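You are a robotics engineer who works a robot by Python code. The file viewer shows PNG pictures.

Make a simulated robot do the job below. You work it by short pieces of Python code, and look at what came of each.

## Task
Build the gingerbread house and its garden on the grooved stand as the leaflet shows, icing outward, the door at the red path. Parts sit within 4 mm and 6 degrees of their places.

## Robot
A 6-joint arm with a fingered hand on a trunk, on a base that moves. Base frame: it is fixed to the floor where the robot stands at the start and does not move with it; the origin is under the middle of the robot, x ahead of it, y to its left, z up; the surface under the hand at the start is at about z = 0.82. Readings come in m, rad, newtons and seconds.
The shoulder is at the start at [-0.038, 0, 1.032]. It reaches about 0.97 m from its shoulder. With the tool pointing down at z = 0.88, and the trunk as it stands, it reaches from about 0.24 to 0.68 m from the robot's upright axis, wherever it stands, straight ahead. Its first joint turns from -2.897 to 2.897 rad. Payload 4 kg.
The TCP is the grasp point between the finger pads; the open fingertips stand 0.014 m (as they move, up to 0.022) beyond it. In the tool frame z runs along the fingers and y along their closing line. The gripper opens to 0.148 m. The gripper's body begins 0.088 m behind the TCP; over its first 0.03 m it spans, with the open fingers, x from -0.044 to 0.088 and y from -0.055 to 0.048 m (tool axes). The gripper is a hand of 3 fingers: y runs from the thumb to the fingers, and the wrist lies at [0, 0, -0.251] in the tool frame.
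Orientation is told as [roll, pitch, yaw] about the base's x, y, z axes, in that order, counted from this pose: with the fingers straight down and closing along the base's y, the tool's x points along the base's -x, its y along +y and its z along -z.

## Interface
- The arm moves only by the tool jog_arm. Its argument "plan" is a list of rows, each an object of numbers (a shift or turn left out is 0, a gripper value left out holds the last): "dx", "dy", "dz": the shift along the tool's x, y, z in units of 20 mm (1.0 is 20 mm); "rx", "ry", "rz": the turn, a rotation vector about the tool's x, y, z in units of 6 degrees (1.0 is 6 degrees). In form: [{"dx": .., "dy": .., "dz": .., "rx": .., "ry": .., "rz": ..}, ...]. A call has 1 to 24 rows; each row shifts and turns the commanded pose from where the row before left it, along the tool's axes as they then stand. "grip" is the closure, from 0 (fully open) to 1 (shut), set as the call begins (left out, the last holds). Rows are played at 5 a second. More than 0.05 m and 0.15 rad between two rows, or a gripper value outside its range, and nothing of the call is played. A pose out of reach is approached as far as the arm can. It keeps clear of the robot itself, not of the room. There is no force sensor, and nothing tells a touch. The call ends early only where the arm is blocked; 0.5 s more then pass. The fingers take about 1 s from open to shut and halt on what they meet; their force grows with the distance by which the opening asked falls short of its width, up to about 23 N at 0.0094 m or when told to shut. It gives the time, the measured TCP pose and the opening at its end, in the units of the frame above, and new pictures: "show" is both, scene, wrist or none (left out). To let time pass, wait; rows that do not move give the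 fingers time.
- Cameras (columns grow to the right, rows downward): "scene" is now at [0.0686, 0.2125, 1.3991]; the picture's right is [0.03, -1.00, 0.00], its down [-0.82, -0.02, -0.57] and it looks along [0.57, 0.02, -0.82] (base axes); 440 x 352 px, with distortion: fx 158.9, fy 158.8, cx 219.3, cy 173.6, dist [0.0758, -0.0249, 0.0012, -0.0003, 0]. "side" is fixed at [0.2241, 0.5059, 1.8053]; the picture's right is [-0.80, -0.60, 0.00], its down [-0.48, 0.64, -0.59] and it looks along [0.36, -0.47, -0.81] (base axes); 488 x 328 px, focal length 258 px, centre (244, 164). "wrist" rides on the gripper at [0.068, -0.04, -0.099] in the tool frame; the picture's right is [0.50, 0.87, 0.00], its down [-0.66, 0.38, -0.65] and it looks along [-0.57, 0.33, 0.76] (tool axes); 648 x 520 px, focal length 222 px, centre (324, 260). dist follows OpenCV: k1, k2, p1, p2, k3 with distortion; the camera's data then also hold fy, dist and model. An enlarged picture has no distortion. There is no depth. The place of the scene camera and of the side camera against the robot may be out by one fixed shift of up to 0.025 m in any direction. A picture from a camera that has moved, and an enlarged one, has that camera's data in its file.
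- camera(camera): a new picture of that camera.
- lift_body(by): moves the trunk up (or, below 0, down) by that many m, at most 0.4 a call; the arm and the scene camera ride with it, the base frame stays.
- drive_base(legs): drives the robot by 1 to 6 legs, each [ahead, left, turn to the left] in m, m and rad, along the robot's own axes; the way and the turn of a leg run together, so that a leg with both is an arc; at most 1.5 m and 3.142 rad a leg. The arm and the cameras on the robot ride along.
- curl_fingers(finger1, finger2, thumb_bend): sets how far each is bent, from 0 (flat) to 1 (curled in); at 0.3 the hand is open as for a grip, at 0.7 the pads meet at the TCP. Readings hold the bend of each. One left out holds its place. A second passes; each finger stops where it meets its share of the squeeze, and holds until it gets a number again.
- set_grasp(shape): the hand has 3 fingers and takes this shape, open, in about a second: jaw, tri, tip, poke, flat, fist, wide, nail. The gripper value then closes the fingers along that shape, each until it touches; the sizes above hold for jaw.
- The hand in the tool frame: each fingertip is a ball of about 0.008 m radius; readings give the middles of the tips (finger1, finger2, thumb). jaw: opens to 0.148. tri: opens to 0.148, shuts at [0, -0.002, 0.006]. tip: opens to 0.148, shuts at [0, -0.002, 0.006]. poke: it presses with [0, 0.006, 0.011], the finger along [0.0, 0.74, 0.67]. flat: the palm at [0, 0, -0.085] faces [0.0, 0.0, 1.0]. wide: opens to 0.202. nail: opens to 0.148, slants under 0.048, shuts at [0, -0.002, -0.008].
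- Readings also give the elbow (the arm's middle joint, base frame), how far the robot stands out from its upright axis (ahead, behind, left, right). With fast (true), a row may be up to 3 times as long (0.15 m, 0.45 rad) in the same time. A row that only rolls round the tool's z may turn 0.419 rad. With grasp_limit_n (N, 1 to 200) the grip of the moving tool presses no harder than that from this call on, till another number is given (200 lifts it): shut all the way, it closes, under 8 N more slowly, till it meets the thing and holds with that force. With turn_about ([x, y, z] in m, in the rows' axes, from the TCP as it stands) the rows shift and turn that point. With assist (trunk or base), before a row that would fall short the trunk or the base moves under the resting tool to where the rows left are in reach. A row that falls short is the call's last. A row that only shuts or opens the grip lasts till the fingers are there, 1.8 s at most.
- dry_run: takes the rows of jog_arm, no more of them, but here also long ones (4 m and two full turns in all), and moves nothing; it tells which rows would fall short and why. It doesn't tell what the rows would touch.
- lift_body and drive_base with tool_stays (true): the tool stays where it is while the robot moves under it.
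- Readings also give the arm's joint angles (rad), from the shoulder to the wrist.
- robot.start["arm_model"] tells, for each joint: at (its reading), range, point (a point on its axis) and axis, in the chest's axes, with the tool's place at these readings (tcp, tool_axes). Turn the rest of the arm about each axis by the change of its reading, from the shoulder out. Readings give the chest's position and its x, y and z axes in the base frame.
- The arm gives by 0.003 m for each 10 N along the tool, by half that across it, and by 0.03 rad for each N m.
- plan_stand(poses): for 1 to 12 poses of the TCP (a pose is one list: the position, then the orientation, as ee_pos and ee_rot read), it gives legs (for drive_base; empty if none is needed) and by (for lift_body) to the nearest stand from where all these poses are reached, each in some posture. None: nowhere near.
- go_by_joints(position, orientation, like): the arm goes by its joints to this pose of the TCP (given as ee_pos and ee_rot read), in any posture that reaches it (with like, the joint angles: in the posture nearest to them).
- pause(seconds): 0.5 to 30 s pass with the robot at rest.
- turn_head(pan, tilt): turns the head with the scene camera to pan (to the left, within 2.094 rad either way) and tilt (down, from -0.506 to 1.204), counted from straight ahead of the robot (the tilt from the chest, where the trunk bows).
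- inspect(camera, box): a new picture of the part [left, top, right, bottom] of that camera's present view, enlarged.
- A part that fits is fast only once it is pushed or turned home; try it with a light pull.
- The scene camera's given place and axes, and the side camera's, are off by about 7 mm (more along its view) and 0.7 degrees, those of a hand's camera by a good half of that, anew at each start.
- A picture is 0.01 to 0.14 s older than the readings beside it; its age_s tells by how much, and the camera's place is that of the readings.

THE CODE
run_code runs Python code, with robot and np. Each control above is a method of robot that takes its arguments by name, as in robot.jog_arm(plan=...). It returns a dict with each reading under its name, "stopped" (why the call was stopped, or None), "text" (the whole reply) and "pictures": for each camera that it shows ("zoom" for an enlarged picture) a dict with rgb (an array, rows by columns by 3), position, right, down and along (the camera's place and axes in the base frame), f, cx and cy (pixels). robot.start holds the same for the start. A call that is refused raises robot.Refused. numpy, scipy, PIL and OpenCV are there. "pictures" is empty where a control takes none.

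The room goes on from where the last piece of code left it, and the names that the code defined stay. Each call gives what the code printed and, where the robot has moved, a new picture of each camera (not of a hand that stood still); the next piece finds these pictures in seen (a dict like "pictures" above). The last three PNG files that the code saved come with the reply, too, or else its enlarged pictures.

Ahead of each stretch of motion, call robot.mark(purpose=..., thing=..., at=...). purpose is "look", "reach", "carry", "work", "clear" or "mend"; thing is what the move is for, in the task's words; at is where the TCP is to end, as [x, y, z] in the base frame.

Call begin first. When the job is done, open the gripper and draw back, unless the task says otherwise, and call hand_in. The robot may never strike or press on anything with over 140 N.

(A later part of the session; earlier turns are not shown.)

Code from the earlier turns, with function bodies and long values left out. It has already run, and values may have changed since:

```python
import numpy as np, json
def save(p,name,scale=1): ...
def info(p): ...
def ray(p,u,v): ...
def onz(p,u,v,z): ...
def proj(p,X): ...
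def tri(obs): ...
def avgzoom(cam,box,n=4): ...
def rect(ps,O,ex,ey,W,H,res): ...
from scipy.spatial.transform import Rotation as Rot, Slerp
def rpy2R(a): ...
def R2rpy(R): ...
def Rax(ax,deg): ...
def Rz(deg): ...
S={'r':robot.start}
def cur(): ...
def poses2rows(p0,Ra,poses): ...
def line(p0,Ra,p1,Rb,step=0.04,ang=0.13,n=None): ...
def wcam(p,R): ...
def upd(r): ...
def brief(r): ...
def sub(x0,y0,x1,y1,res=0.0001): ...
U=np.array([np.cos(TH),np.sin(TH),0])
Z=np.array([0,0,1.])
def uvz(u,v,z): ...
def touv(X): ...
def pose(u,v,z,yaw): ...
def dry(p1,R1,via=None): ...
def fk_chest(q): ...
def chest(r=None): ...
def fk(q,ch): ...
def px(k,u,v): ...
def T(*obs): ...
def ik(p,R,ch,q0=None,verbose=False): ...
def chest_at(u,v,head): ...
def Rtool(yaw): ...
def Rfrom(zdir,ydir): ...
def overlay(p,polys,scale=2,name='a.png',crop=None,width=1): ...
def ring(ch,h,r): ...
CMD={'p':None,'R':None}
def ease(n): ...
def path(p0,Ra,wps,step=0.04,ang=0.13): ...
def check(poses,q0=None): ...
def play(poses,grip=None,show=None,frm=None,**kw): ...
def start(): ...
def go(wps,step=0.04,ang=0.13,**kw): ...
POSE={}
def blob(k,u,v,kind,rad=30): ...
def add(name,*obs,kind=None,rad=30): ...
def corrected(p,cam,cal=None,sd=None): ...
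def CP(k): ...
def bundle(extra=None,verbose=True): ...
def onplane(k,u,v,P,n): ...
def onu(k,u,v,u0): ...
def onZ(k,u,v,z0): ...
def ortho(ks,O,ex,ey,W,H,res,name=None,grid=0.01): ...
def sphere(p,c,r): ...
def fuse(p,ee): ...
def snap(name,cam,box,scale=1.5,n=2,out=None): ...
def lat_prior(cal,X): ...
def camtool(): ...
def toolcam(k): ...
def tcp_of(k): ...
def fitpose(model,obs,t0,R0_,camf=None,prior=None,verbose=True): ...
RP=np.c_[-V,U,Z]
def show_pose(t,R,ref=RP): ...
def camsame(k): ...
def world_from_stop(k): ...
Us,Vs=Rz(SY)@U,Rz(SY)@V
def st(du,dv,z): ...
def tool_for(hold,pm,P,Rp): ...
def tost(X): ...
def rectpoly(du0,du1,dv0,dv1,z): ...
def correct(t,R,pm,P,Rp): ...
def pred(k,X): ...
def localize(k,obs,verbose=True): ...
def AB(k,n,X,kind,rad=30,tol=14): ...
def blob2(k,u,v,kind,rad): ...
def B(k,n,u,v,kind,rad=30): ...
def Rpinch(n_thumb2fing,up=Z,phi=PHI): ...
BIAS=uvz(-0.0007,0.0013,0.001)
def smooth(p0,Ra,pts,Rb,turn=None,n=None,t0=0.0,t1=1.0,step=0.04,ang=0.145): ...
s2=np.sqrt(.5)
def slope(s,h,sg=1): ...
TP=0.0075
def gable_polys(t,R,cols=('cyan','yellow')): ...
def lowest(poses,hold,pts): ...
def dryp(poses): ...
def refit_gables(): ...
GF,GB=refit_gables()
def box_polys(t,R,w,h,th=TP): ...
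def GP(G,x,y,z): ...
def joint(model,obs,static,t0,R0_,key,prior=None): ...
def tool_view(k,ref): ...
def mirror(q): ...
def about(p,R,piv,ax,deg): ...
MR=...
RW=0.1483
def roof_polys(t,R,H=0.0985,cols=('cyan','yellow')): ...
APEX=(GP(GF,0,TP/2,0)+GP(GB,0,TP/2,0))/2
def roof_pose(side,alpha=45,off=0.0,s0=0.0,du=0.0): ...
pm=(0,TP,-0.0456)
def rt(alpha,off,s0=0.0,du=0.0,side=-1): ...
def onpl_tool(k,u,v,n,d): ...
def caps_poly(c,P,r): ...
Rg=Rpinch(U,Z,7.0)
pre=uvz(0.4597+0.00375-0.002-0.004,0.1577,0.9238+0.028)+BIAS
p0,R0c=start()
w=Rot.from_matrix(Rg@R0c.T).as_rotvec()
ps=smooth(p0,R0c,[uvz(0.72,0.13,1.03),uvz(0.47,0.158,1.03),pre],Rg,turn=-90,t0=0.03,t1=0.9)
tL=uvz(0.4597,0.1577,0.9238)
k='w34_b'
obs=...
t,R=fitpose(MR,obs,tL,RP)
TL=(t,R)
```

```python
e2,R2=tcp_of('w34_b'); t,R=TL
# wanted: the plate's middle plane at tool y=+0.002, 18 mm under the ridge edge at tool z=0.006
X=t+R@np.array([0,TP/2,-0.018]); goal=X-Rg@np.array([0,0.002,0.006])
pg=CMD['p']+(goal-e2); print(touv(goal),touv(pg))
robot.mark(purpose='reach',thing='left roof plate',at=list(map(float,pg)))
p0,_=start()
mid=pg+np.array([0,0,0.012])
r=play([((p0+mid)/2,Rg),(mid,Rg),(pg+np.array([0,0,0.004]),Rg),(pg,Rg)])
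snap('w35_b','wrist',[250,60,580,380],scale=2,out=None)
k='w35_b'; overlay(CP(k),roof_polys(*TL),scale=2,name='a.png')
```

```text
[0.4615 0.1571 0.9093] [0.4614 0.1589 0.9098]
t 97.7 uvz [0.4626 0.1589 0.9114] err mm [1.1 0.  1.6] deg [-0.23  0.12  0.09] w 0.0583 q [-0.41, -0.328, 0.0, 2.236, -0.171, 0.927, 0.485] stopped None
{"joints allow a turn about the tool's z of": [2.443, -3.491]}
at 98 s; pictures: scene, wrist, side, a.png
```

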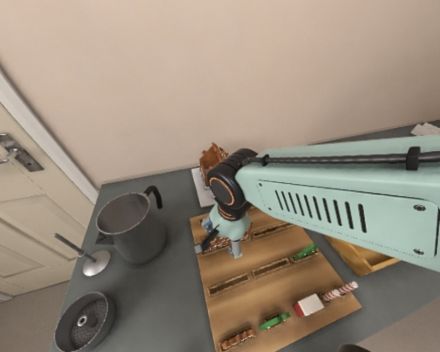

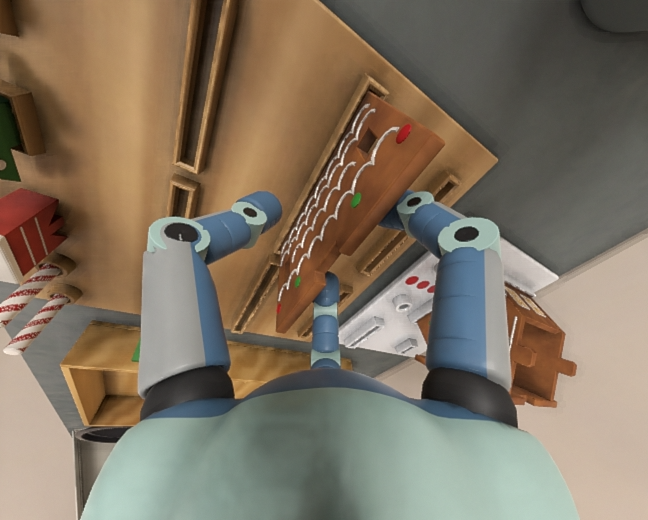

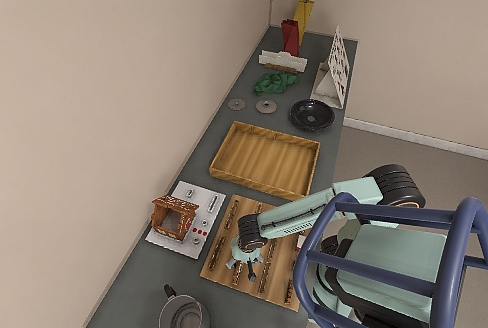

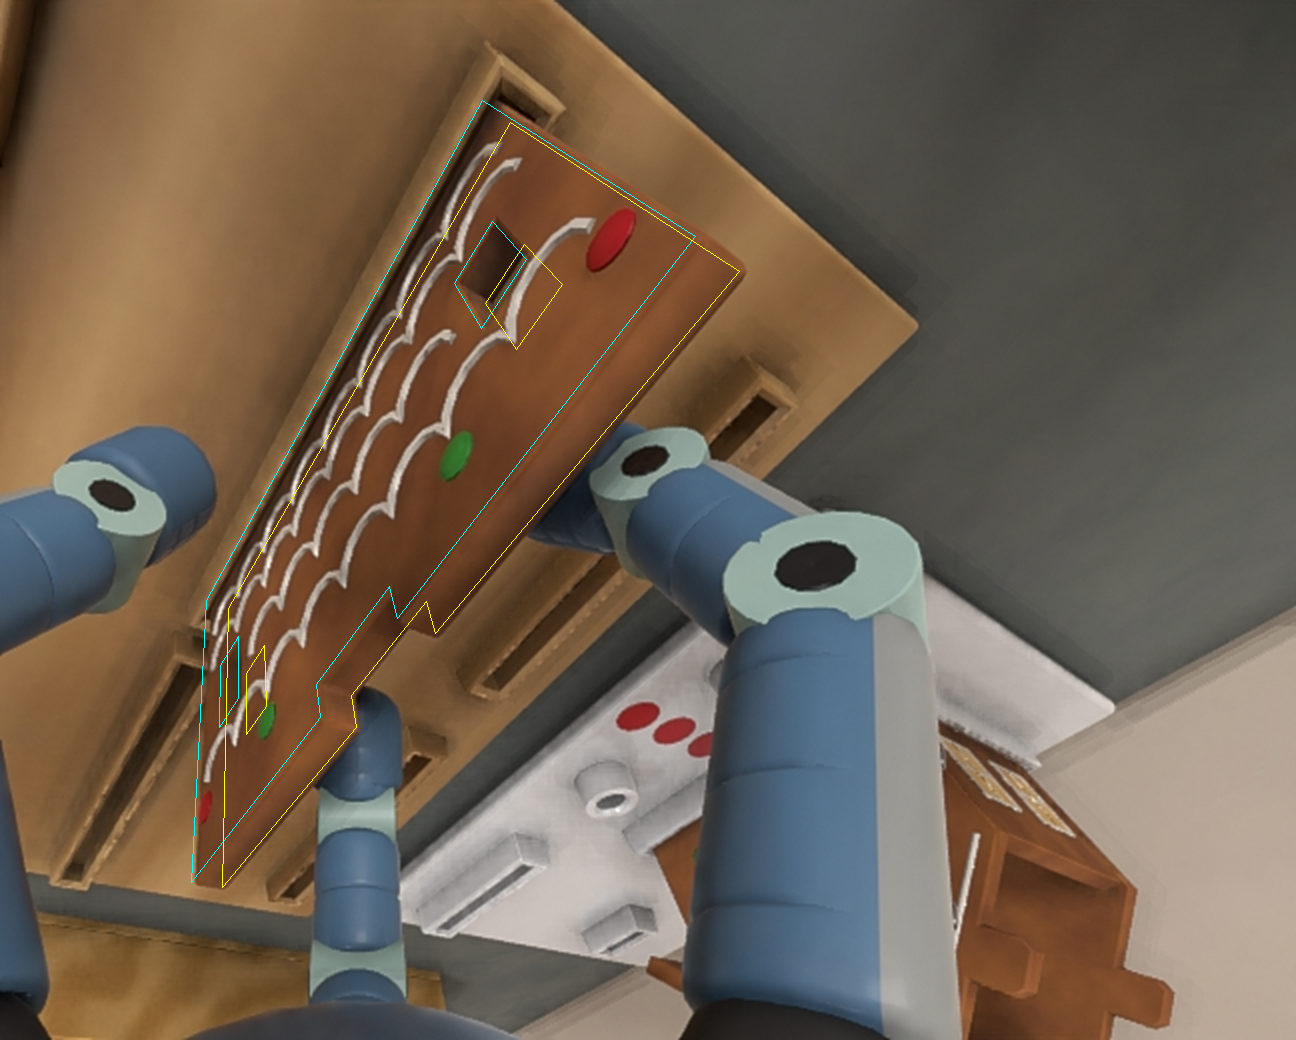

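```python
k='w35_b'
obs=[B(k,'redL',610,239,'red',45),B(k,'gL',456,455,'green'),B(k,'gR',266,720,'green',15),(k,'redR',205,806),(k,'hLob',498,218),(k,'hLot',529,255),(k,'hLit',485,323),(k,'hLib',459,280),(k,(-RW/2,TP,0),748,270),(k,(RW/2,0,0),195,882),(k,(RW/2,TP,0),223,889),(k,(-0.0128,TP,0),438,633),(k,(0.0128,TP,0),358,727)]
t,R=fitpose(MR,obs,*TL); e2,R2=tcp_of(k); H=(R2.T@(t-e2),R2.T@R); print(H[0],H[0]+H[1]@np.array([0,TP/2,-0.018])); print(H[1])
X=H[0]+H[1]@np.array([0,TP/2,-0.018])
if abs(X[1]-0.002)<0.0015 and abs(X[2]-0.006)<0.0025:
    robot.mark(purpose='reach',thing='left roof plate',at=list(map(float,CMD['p'])))
    r=upd(robot.curl_fingers(finger1=0.655,finger2=0.655,thumb_bend=0.78)); print(r['fingertips'],r['gripper_width'],r['t'])
    snap('w36_b','wrist',[250,60,580,380],scale=2,out='a')
```

```text
res [2.4, 1.7, 1.4, 1.0, 0.6, 1.8, 1.6, 0.5, 0.9, 0.8, 1.1, 1.1, 1.3]
sd [0.23 0.16 0.32 0.31 0.37 0.22]
[-0.0009  0.0002 -0.0123] [-0.0008  0.0017  0.0061]
[[-1.      0.0022 -0.0022]
 [ 0.0019  0.9922  0.1245]
 [ 0.0024  0.1245 -0.9922]]
[[0.0167, 0.0118, 0.0071], [-0.0179, 0.0114, 0.0067], [-0.0003, -0.0079, 0.0043]] 0.0114 99.0
at 99 s; pictures: scene, wrist, side, a.png
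```

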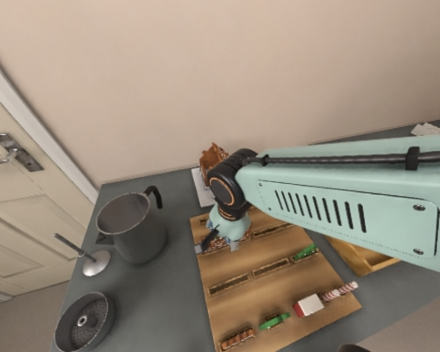

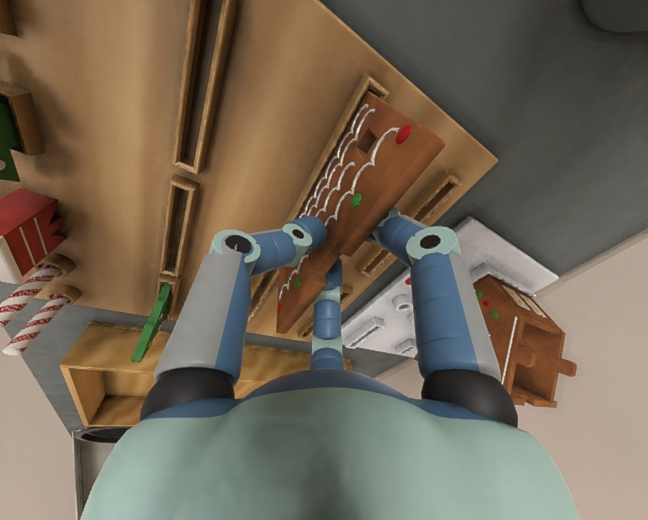

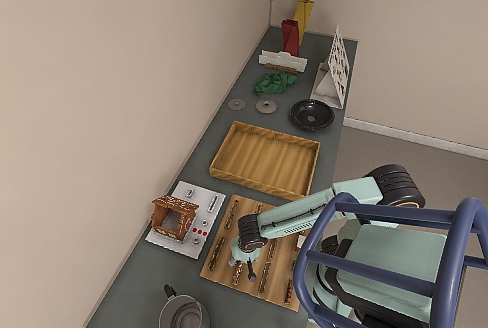

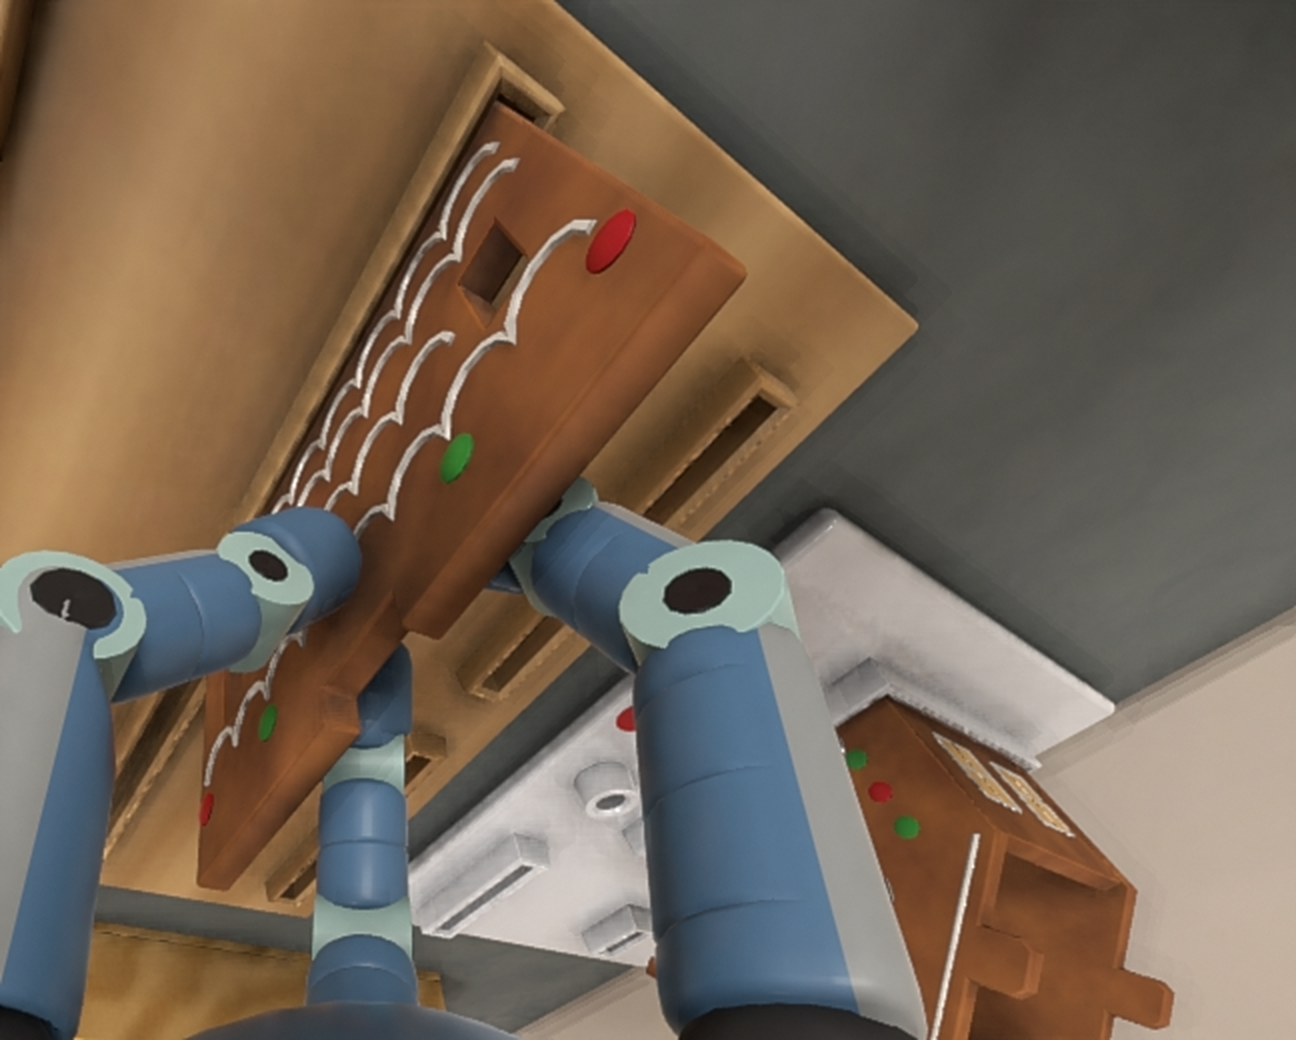

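```python
HOLD=(H[0]+np.array([0,0.0005,0]),H[1])
P,Rp=rt(60,0.036,-0.002,side=1); ph,Rh=tool_for(HOLD,pm,P,Rp); ph=ph+BIAS
p0,R0c=start(); p1=p0+Z*0.022
ps=[(p0+Z*0.006,R0c),(p1,R0c)]+smooth(p1,R0c,[p1+Z*0.085,uvz(0.62,0.17,1.03),ph],Rh,turn=-90,t0=0.1,t1=0.92,ang=0.13)
print(len(ps),touv(ph),check(ps))
cs=[(x,y,z) for x in(-RW/2,0,RW/2) for y in(0,TP) for z in(0,-0.0985)]
grid=[(x,TP,z) for x in np.linspace(-RW/2,RW/2,15) for z in np.linspace(0,-0.0985,12)]
def house_clear(X):
    d=np.atleast_2d(X)-APEX; a=np.abs(d@Us)-0.076; nl=d@((Vs+Z)*s2)-0.014; nr=d@((-Vs+Z)*s2)-0.014; side=np.abs(d@Vs)-0.075
    return np.max(np.c_[a,nl,nr,side],axis=1)
for p,Rr in ps:
    X=np.array([p+Rr@(HOLD[0]+HOLD[1]@np.array(x)) for x in grid]); q=touv(X)
    print(touv(p),'low',q[:,2].min().round(3),'vmax',q[:,1].max().round(3),'house',house_clear(X).min().round(3))
print(dryp(ps))
```

```text
17 [0.7621 0.1545 0.9928] {'err': np.float64(0.0), 'qmin': array([-0.42, -0.36,  0.  ,  0.86, -0.17,  0.94,  0.49]), 'qmax': array([-0.  ,  0.49,  0.  ,  2.23,  0.4 ,  1.56,  1.58]), 'qend': array([-0.  ,  0.49,  0.  ,  0.86,  0.4 ,  1.56,  1.58])}
[0.4614 0.1589 0.9158] low 0.829 vmax 0.232 house 0.216
[0.4614 0.1589 0.9318] low 0.845 vmax 0.232 house 0.216
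[0.4683 0.1593 0.9599] low 0.873 vmax 0.233 house 0.209
[0.4764 0.1598 0.9715] low 0.885 vmax 0.232 house 0.192
[0.4873 0.1604 0.9816] low 0.895 vmax 0.231 house 0.172
[0.5009 0.1609 0.9903] low 0.904 vmax 0.231 house 0.15
[0.5168 0.1615 0.9974] low 0.911 vmax 0.23 house 0.127
[0.5347 0.1621 1.0031] low 0.917 vmax 0.228 house 0.103
[0.5546 0.1625 1.0075] low 0.922 vmax 0.226 house 0.083
[0.5761 0.1627 1.0105] low 0.926 vmax 0.224 house 0.063
[0.5989 0.1627 1.0121] low 0.928 vmax 0.221 house 0.047
[0.6229 0.1625 1.0124] low 0.929 vmax 0.217 house 0.038
[0.6479 0.162  1.0114] low 0.929 vmax 0.213 house 0.032
[0.6735 0.161  1.0092] low 0.928 vmax 0.208 house 0.028
[0.6995 0.1597 1.0058] low 0.926 vmax 0.202 house 0.026
[0.7258 0.1579 1.0011] low 0.923 vmax 0.196 house 0.028
[0.7621 0.1545 0.9928] low 0.915 vmax 0.193 house 0.02
every row is in reach
at 99 s; pictures: scene, wrist, side
```

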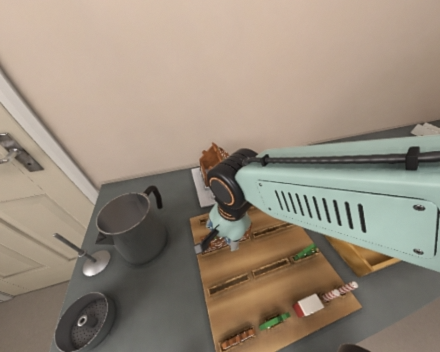

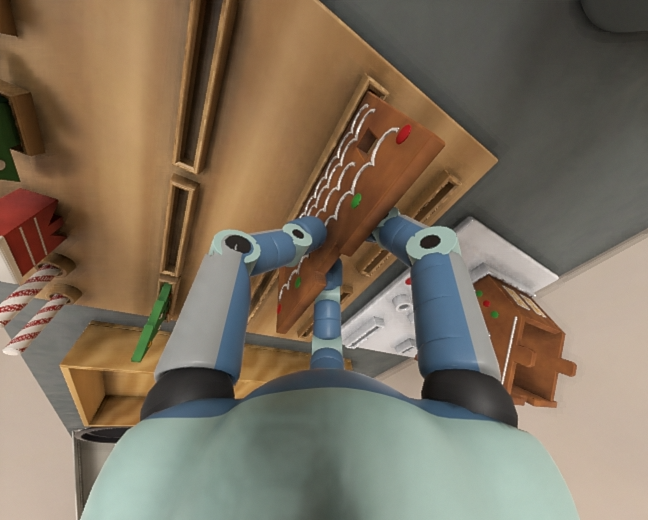

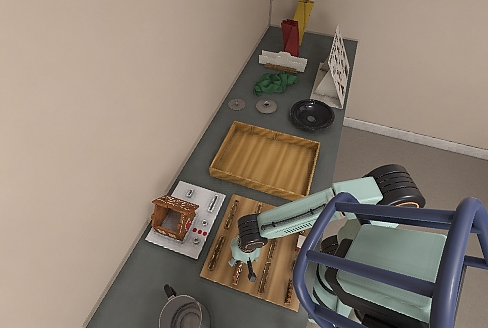

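```python
robot.mark(purpose='carry',thing='left roof plate',at=list(map(float,ph)))
r=play(ps); print(r['fingertips'])
snap('w37_b','wrist',[250,60,580,380],scale=2,out='a')
c=seen['scene'] if False else None
snap('c37_a','scene',[180,120,260,200],scale=2.5,out='b')
snap('s37_a','side',[135,180,235,270],scale=2.5,out='c')
```

```text
t 102.9 uvz [0.7637 0.1527 0.9937] err mm [ 1.6 -1.8  0.9] deg [-0.15  0.46 -0.01] w 0.009 q [0.002, 0.504, 0.0, 0.834, 0.396, 1.583, 1.588] stopped None
{"joints allow a turn about the tool's z of": [1.396, -4.538]}
[[0.015, 0.0107, 0.0072], [-0.0162, 0.0099, 0.0063], [0.0, -0.0087, 0.0055]]
at 103 s; pictures: scene, wrist, side, a.png, b.png, c.png
```

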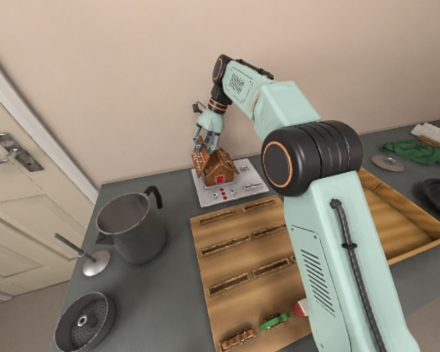

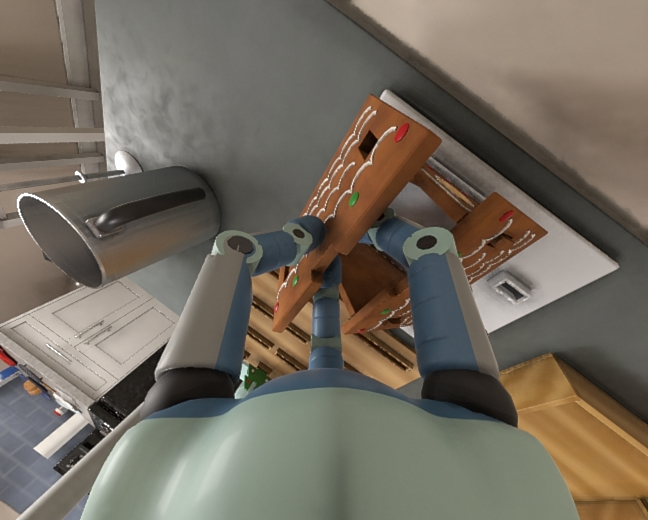

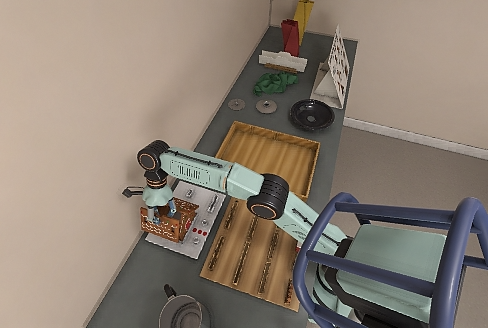

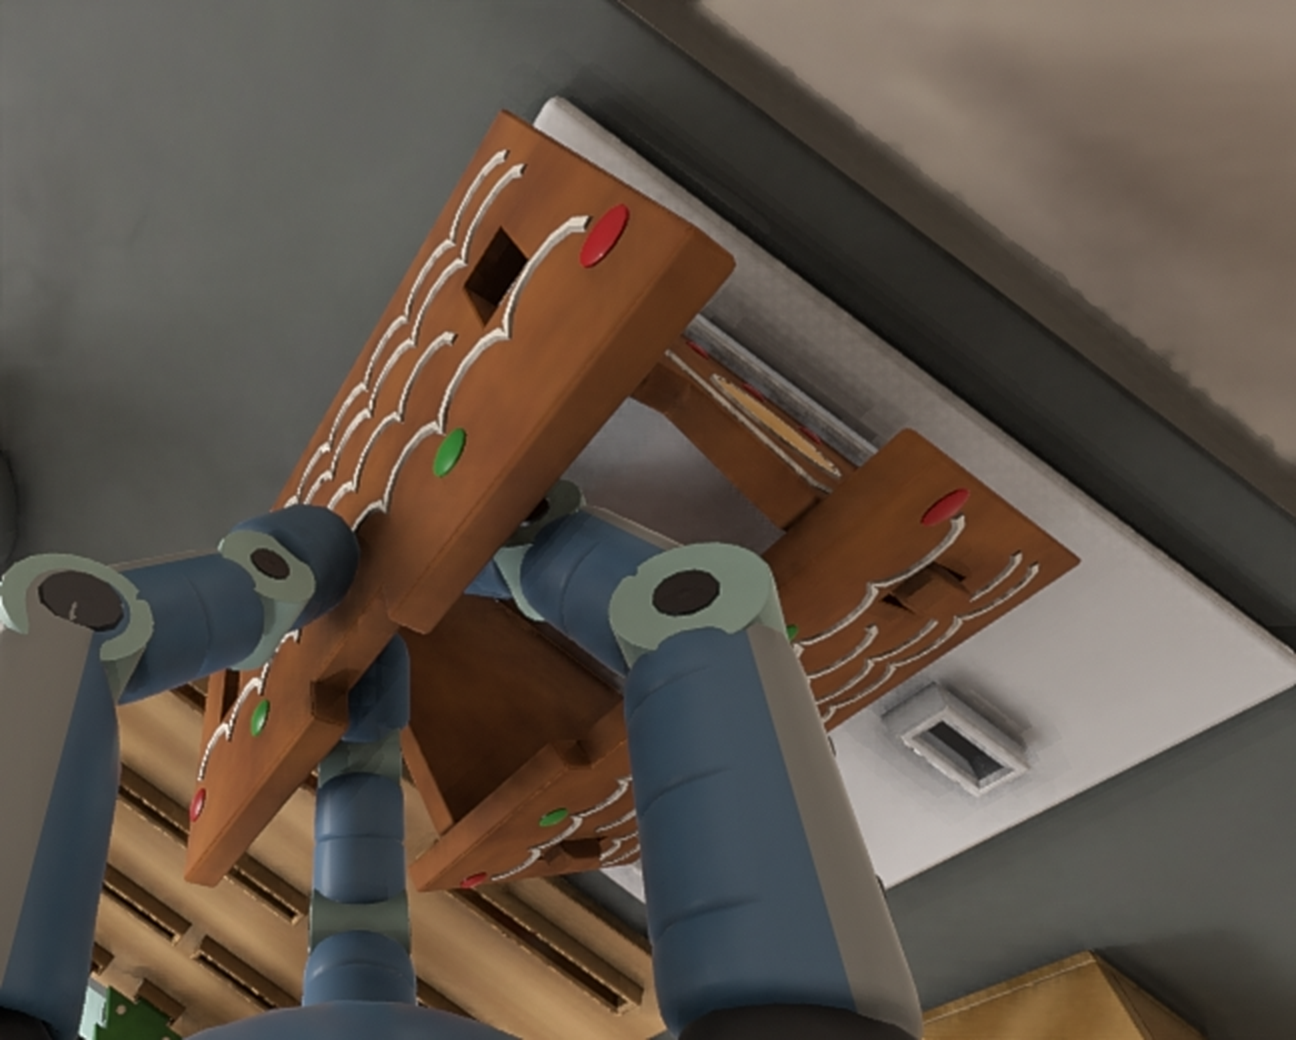

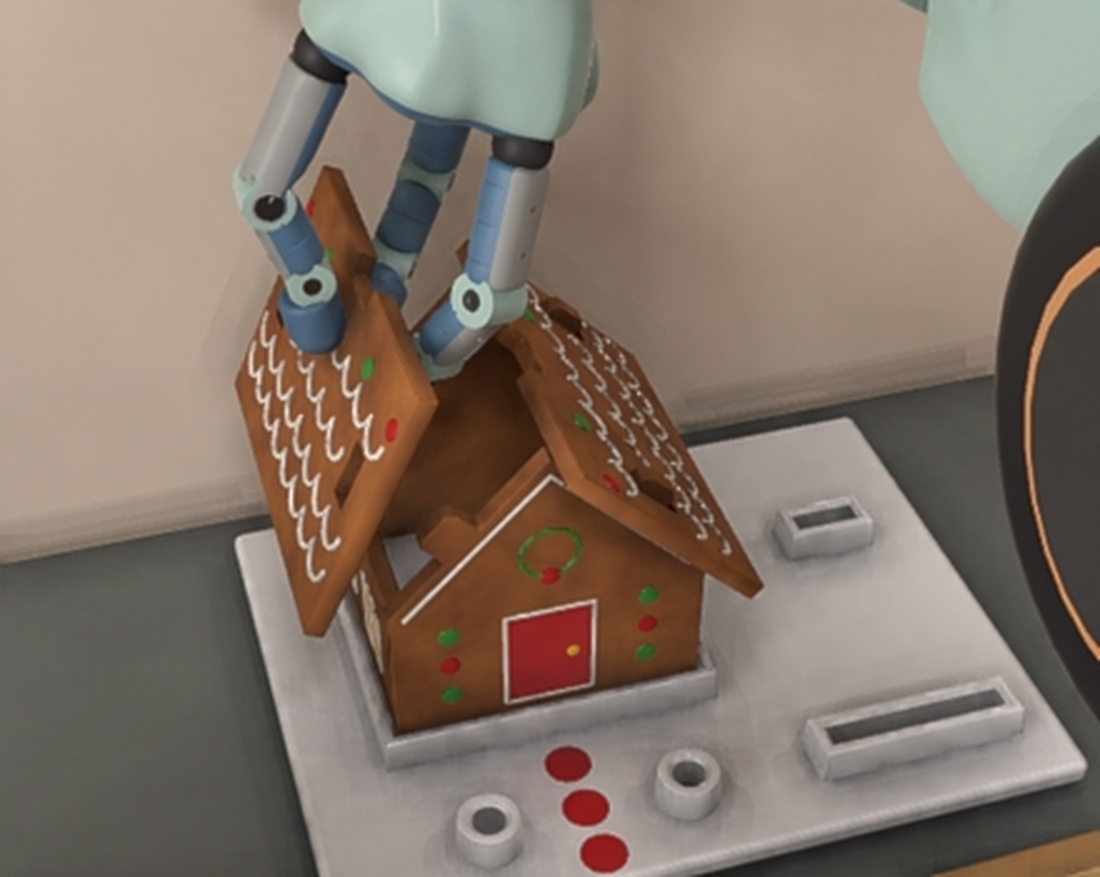

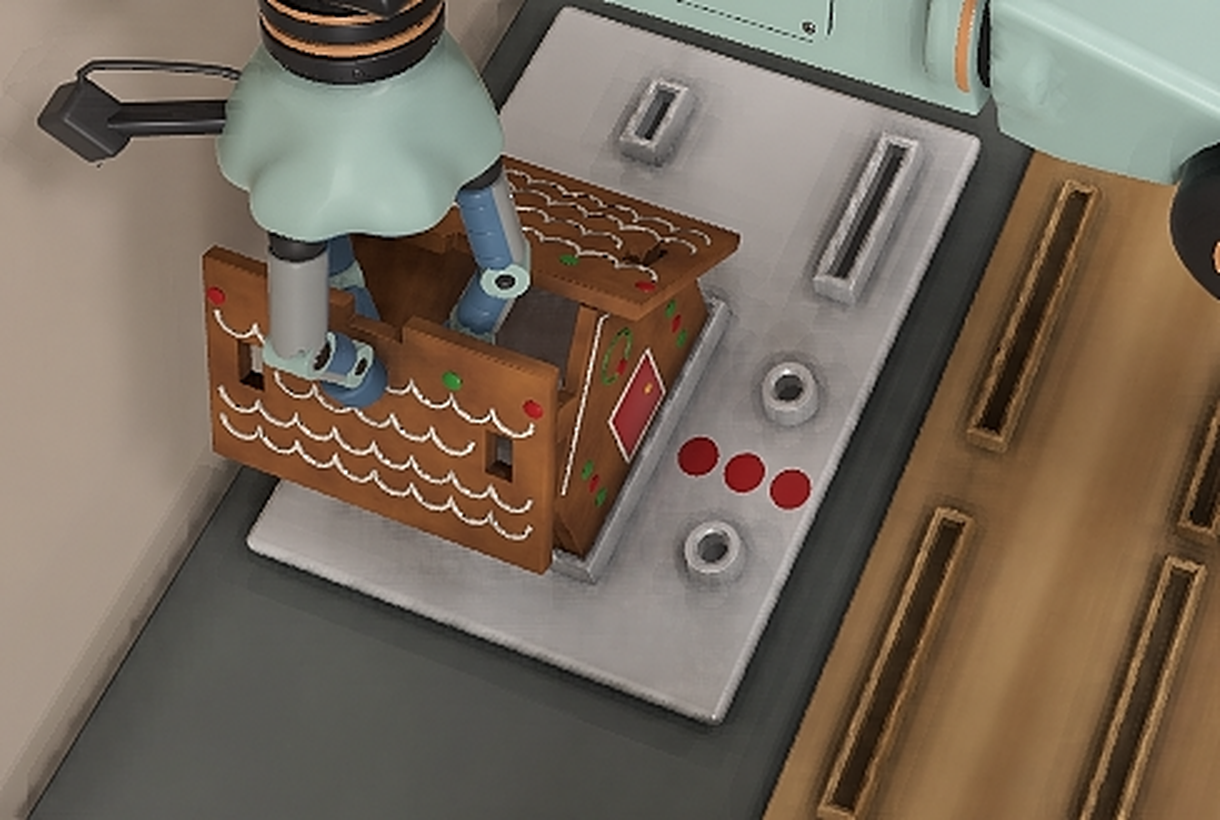

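```python
k='c37_a'
stc=[B(k,'red1',568,763,'red'),B(k,'red2',585,807,'red'),B(k,'red3',603,853,'red'),(k,'sockR',688,769),(k,'sockL',488,817),(k,'treeslot',824,512),(k,'fslot',914,711)]
localize(k,stc)
k='s37_a'
sts=[B(k,'red1',698,456,'red'),B(k,'red2',743,472,'red'),B(k,'red3',790,489,'red'),(k,'sockR',790,385),(k,'sockL',713,545),(k,'treeslot',658,112),(k,'fslot',868,210)]
localize(k,sts)
k='w37_b'
# right plate, static; its red dot at the back is model redR
tr,Rr_=roof_pose(-1,45,0,0.001)
obsR=[B(k,'redR',945,507,'red'),B(k,'gL',553,817,'green',20),(k,'redL',473,879),(k,(RW/2,0,0),912,431),(k,(RW/2,0,-0.0985),1081,560),(k,(-RW/2,0,0),420,891),(k,(-RW/2,TP,0),408,864),
 B('s37_a','redL',646,286,'red',15),B('s37_a','gL',569,260,'green',15),('s37_a',(-RW/2,0,-0.0985),740,235),('s37_a',(-RW/2,0,0),642,305),
 B('c37_a','redL',611,484,'red',15),B('c37_a','gL',580,422,'green',15),('c37_a',(-RW/2,0,-0.0985),764,585),('c37_a',(-RW/2,TP,-0.0985),753,597)]
stw=[(k,'treeslot',962,751),(k,'st_BL',555,96)]
key=('wrist',POSE[k]['stop'])
TR=joint(MR,obsR,stw[:1],tr,Rr_,key,prior=np.r_[[.002]*3,[.01]*3])
tt,Rt=roof_pose(-1,45); print('right: delta',Rt.T@(TR[0]-tt),np.degrees(Rot.from_matrix(Rt.T@TR[1]).as_rotvec()))
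obs=[B(k,'redL',604,235,'red',45),B(k,'gL',449,451,'green'),B(k,'gR',259,717,'green',15),(k,'redR',198,804),(k,'hLob',502,226),(k,'hLot',529,260),(k,'hLit',484,327),(k,'hLib',464,287),(k,(-RW/2,TP,0),738,263),(k,(-RW/2,0,-0.0985),500,110),(k,(RW/2,0,0),185,881),(k,(RW/2,TP,0),214,887),(k,(-0.0128,TP,0),426,633),(k,(0.0128,TP,0),347,727),
 B('s37_a','redL',216,296,'red',15),B('s37_a','redR',533,408,'red',15),B('s37_a','gR',452,380,'green',15),('s37_a',(RW/2,0,-0.0985),545,574),('s37_a',(-RW/2,0,-0.0985),213,453),
 B('c37_a','redR',391,430,'red',15),B('c37_a','gR',368,368,'green',15),('c37_a',(RW/2,0,-0.0985),304,633),('c37_a',(RW/2,TP,-0.0985),322,637),('c37_a',(-RW/2,0,-0.0985),234,384)]
e2,R2=tcp_of(k)
t,R=joint(MR,obs,stw[:1]+[(o[0],TR[0]+TR[1]@np.array(MR[o[1]] if isinstance(o[1],str) else o[1]))+o[2:] for o in obsR[:7]],e2+R2@HOLD[0],R2@HOLD[1],key)
tt,Rt=roof_pose(1,45); print('left: delta at pm',Rt.T@(t+R@np.array(pm)-tt-Rt@np.array(pm)),np.degrees(Rot.from_matrix(Rt.T@R).as_rotvec()))
e2,R2=tcp_of(k); HOLD=(R2.T@(t-e2),R2.T@R); print(HOLD)
pol=roof_polys(t,R)+roof_polys(*TR,cols=('lime','white'))+gable_polys(*GF,cols=('red','magenta'))+gable_polys(*GB,cols=('red','magenta'))
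overlay(CP(k),pol,scale=2,name='a.png'); overlay(CP('c37_a'),pol,scale=2.5,name='b.png'); overlay(CP('s37_a'),pol,scale=2.5,name='c.png')
```

```text
c37_a shift [ 0.  -0.3 -1.   0.4  0.7 -0.7] res [0.64 0.72 0.8  0.4  0.16 0.88 1.44]
s37_a shift [-0.2  0.2 -0.1  0.2  0.2  0.3] res [0.4  0.48 0.4  0.64 0.32 0.88 0.64]
res [ 3.7  1.6  1.3 12.9  0.5  1.4  1.   0.4  0.7  1.3  0.4  0.3  0.7  0.8  1.   0.3] stop [ 1.6 -1.6 -0.4  0.1 -0.6  0.1]
right: delta [-0.0012  0.0009  0.0004] [-0.8593 -0.2288  0.4226]
res [ 2.9  0.8  0.4  0.3  0.7  1.5  1.1  0.4  0.3  0.3  1.   0.9  1.5  1.   1.   0.8  0.6  0.5  0.6  0.9  0.7  0.5  0.7  1.4  0.2  4.   1.6  0.9 12.4
  0.8  2.   1.3] stop [ 1.7 -2.  -0.8  0.3 -0.2  0.1]
left: delta at pm [-0.0006 -0.0443  0.0033] [18.5619 -0.5767 -0.5463]
(array([-0.0011, -0.0018, -0.0122]), array([[-1.    , -0.0031,  0.0024],
       [-0.003 ,  0.9979,  0.0653],
       [-0.0026,  0.0653, -0.9979]]))
at 103 s; pictures: a.png, b.png, c.png
```

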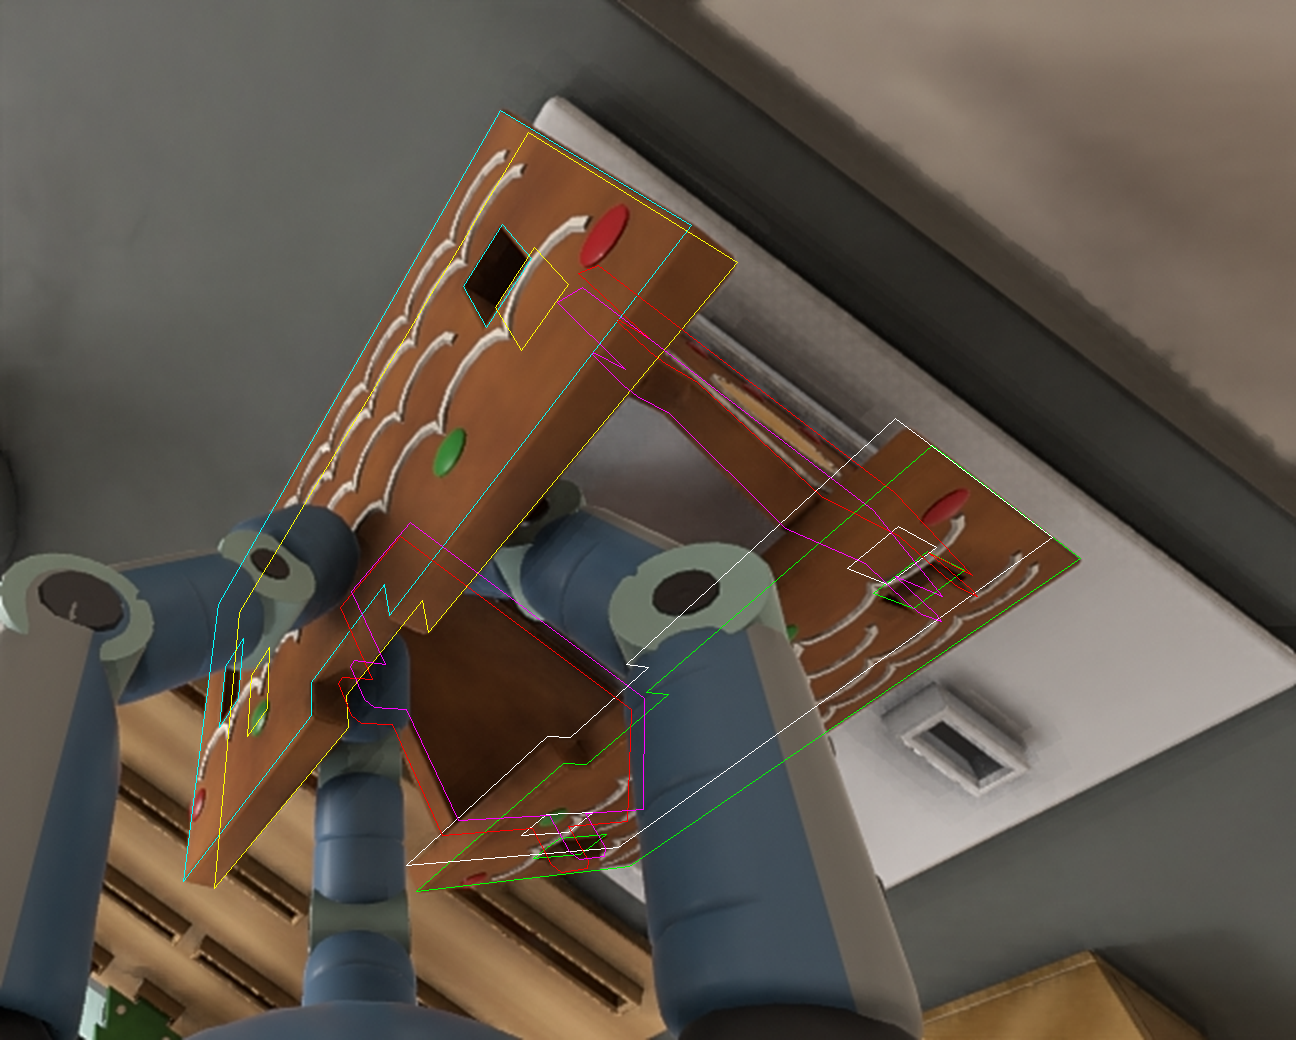

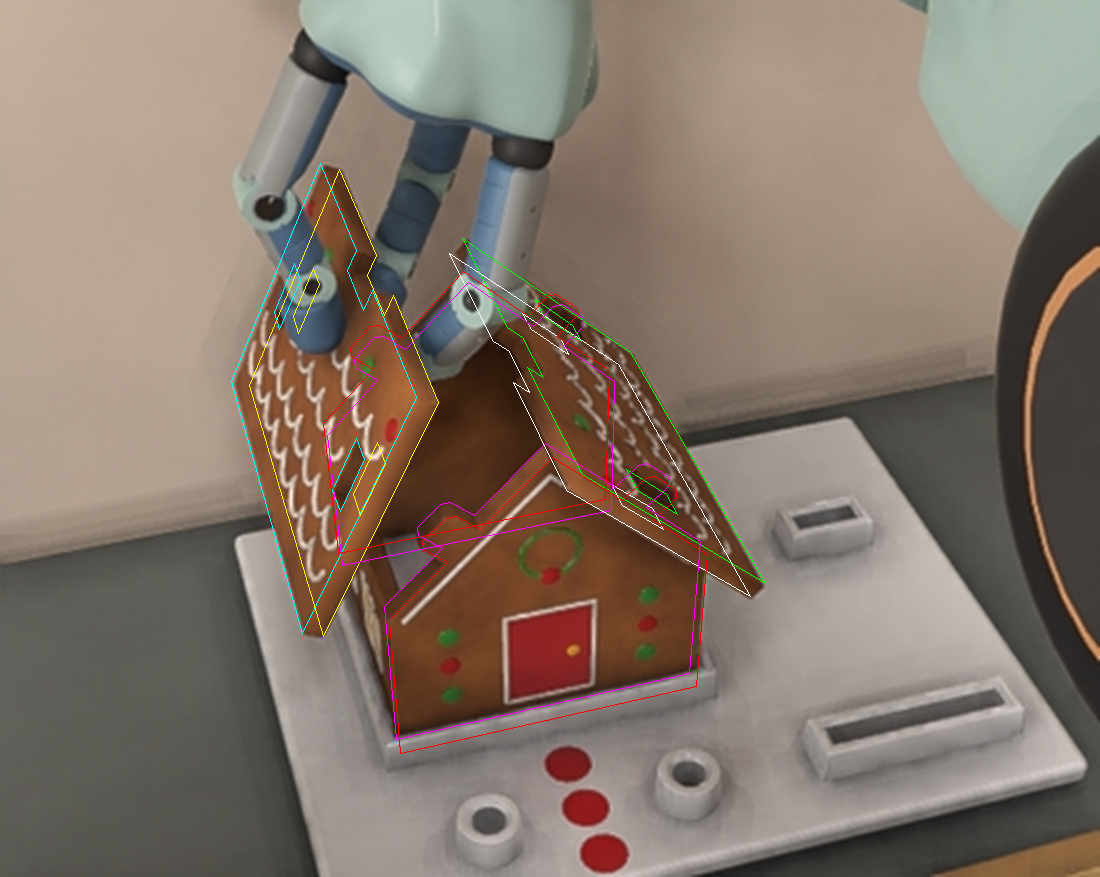

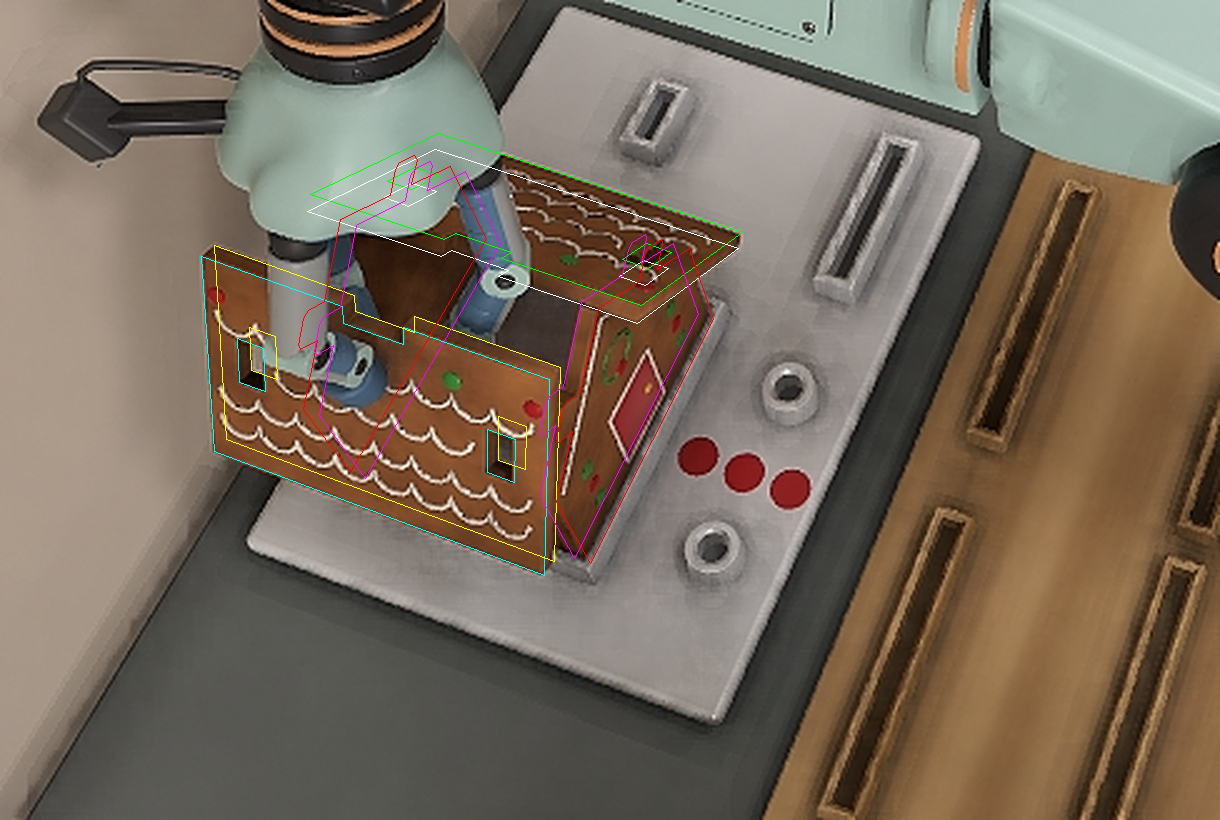

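```python
T37=(t,R)
def fing(tips):
    out=[]
    for tip,d in zip(tips,([.866,.5,0],[-.866,.5,0],[0,-1,0])):
        tip=np.array(tip); d=np.array(d); r=tip@d
        dj=tip+0.012*d; dj[2]=-0.006; kn=tip+(0.030+0.2*(0.02-r))*d; kn[2]=-0.034; base=0.038*d+np.array([0,0,-0.085])
        out.append([tip,dj,kn,base])
    return out
FT=S['r']['fingertips']; F=fing(FT)
e2,R2=tcp_of('w37_b')
def cap_ov(c,e,Rr,F,r=0.009):
    P=[]
    for f in F:
        W=[e+Rr@x for x in f]; P.append((W,'yellow')); P+=caps_poly(c,W[:3],[0.008,r,r+0.001])
    return P
overlay(CP('c37_a'),cap_ov(CP('c37_a'),e2,R2,F),scale=2.5,name='b.png',crop=(150,100,700,500)).resize((1100,800)).save('b.png')
overlay(CP('s37_a'),cap_ov(CP('s37_a'),e2,R2,F),scale=2.5,name='c.png',crop=(150,100,700,500)).resize((1100,800)).save('c.png')
def fclear(e,Rr,F,r=0.009):
    best=1
    for f in F[:2]:
        W=np.array([e+Rr@(a+(b-a)*s) for a,b in zip(f[:2],f[1:3]) for s in np.linspace(0,1,12)])
        L=(W-TR[0])@TR[1]
        d=np.c_[np.maximum(np.abs(L[:,0])-RW/2,0),np.maximum(np.maximum(-L[:,1],L[:,1]-TP),0),np.maximum(np.maximum(L[:,2],-0.0985-L[:,2]),0)]
        best=min(best,np.linalg.norm(d,axis=1).min()-r)
    return best
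def hold_phi(phi):
    c=np.array([0,0.001,0.006]); Q=Rax([1,0,0],0); cur_=np.degrees(np.arcsin(HOLD[1][2,1])); Q=Rax([1,0,0],phi-cur_)
    return c+Q@(HOLD[0]-c),Q@HOLD[1]
for phi in(3.7,8,12,16,20):
    h=hold_phi(phi); assert abs(np.degrees(np.arcsin(h[1][2,1]))-phi)<.1
    print(phi,[ (al,round(1000*fclear(*tool_for(h,pm,*rt(al,0,-0.002,side=1)),F),1)) for al in(55,56,57,58,59,60,61,62)])
```

```text
3.7 [(55, np.float64(-7.1)), (56, np.float64(-5.6)), (57, np.float64(-4.0)), (58, np.float64(-2.4)), (59, np.float64(-0.8)), (60, np.float64(0.7)), (61, np.float64(2.2)), (62, np.float64(3.7))]
8 [(55, np.float64(-5.3)), (56, np.float64(-3.8)), (57, np.float64(-2.3)), (58, np.float64(-0.9)), (59, np.float64(0.6)), (60, np.float64(2.0)), (61, np.float64(3.5)), (62, np.float64(4.9))]
12 [(55, np.float64(-4.1)), (56, np.float64(-2.6)), (57, np.float64(-1.1)), (58, np.float64(0.3)), (59, np.float64(1.8)), (60, np.float64(3.2)), (61, np.float64(4.7)), (62, np.float64(6.1))]
16 [(55, np.float64(-2.9)), (56, np.float64(-1.4)), (57, np.float64(0.0)), (58, np.float64(1.5)), (59, np.float64(2.9)), (60, np.float64(4.4)), (61, np.float64(5.8)), (62, np.float64(7.3))]
20 [(55, np.float64(-1.8)), (56, np.float64(-0.3)), (57, np.float64(1.1)), (58, np.float64(2.5)), (59, np.float64(4.0)), (60, np.float64(5.4)), (61, np.float64(6.8)), (62, np.float64(8.3))]
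at 103 s; pictures: b.png, c.png
```

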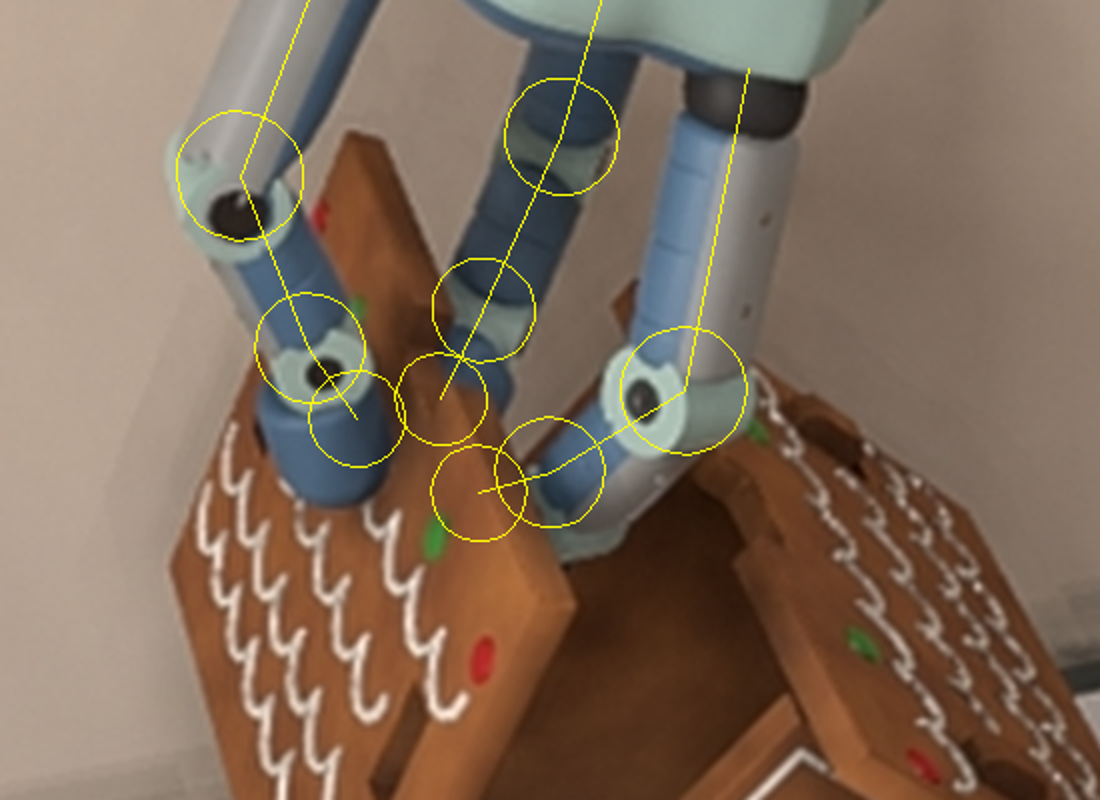

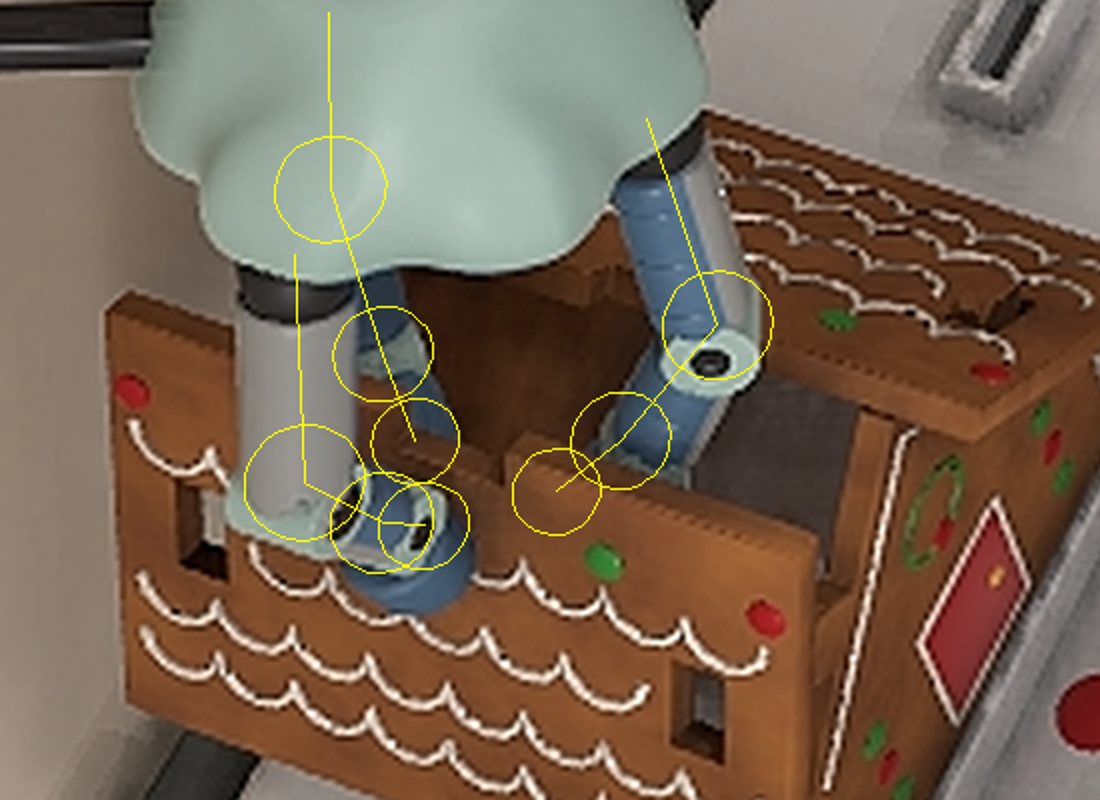

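```python
def tri2(*o):
    X,e=tri([(CP(k),*px(k,u,v)) for k,u,v in o]); return X,np.round(e,4)
for n,o in(('thumb knuckle',[('c37_a',268,207),('s37_a',323,357)]),('thumb distal',[('c37_a',312,287),('s37_a',361,364)]),('f2 knuckle',[('c37_a',471,300),('s37_a',506,282)])):
    X,e=tri2(*o); print(n,R2.T@(X-e2),e)
t,R=T37
p1,R1=correct(t,R,pm,*rt(66.5,0.003,-0.002,side=1))
robot.mark(purpose='carry',thing='left roof plate',at=list(map(float,p1)))
r=play(line(*start(),p1,R1,n=5)); print(r['fingertips'])
snap('w38_b','wrist',[250,60,580,380],scale=2,out='a')
snap('c38_a','scene',[190,135,245,195],scale=2.5,out='b')
snap('s38_a','side',[140,190,215,255],scale=2.5,out='c')
```

```text
thumb knuckle [-0.0096 -0.0429 -0.0322] [0. 0.]
thumb distal [-0.0073 -0.0194 -0.0061] [0.0004 0.0004]
f2 knuckle [-0.0462  0.0167 -0.033 ] [0.0001 0.0001]
t 104.2 uvz [0.7617 0.1399 0.9717] err mm [ 0.9 -0.6  0.2] deg [ 0.38  0.26 -0.2 ] w 0.009 q [0.007, 0.475, 0.0, 0.939, 0.354, 1.497, 1.55] stopped None
{"joints allow a turn about the tool's z of": [1.396, -4.538]}
[[0.015, 0.0107, 0.0072], [-0.0162, 0.0099, 0.0063], [0.0, -0.0087, 0.0055]]
at 104 s; pictures: scene, wrist, side, a.png, b.png, c.png
```

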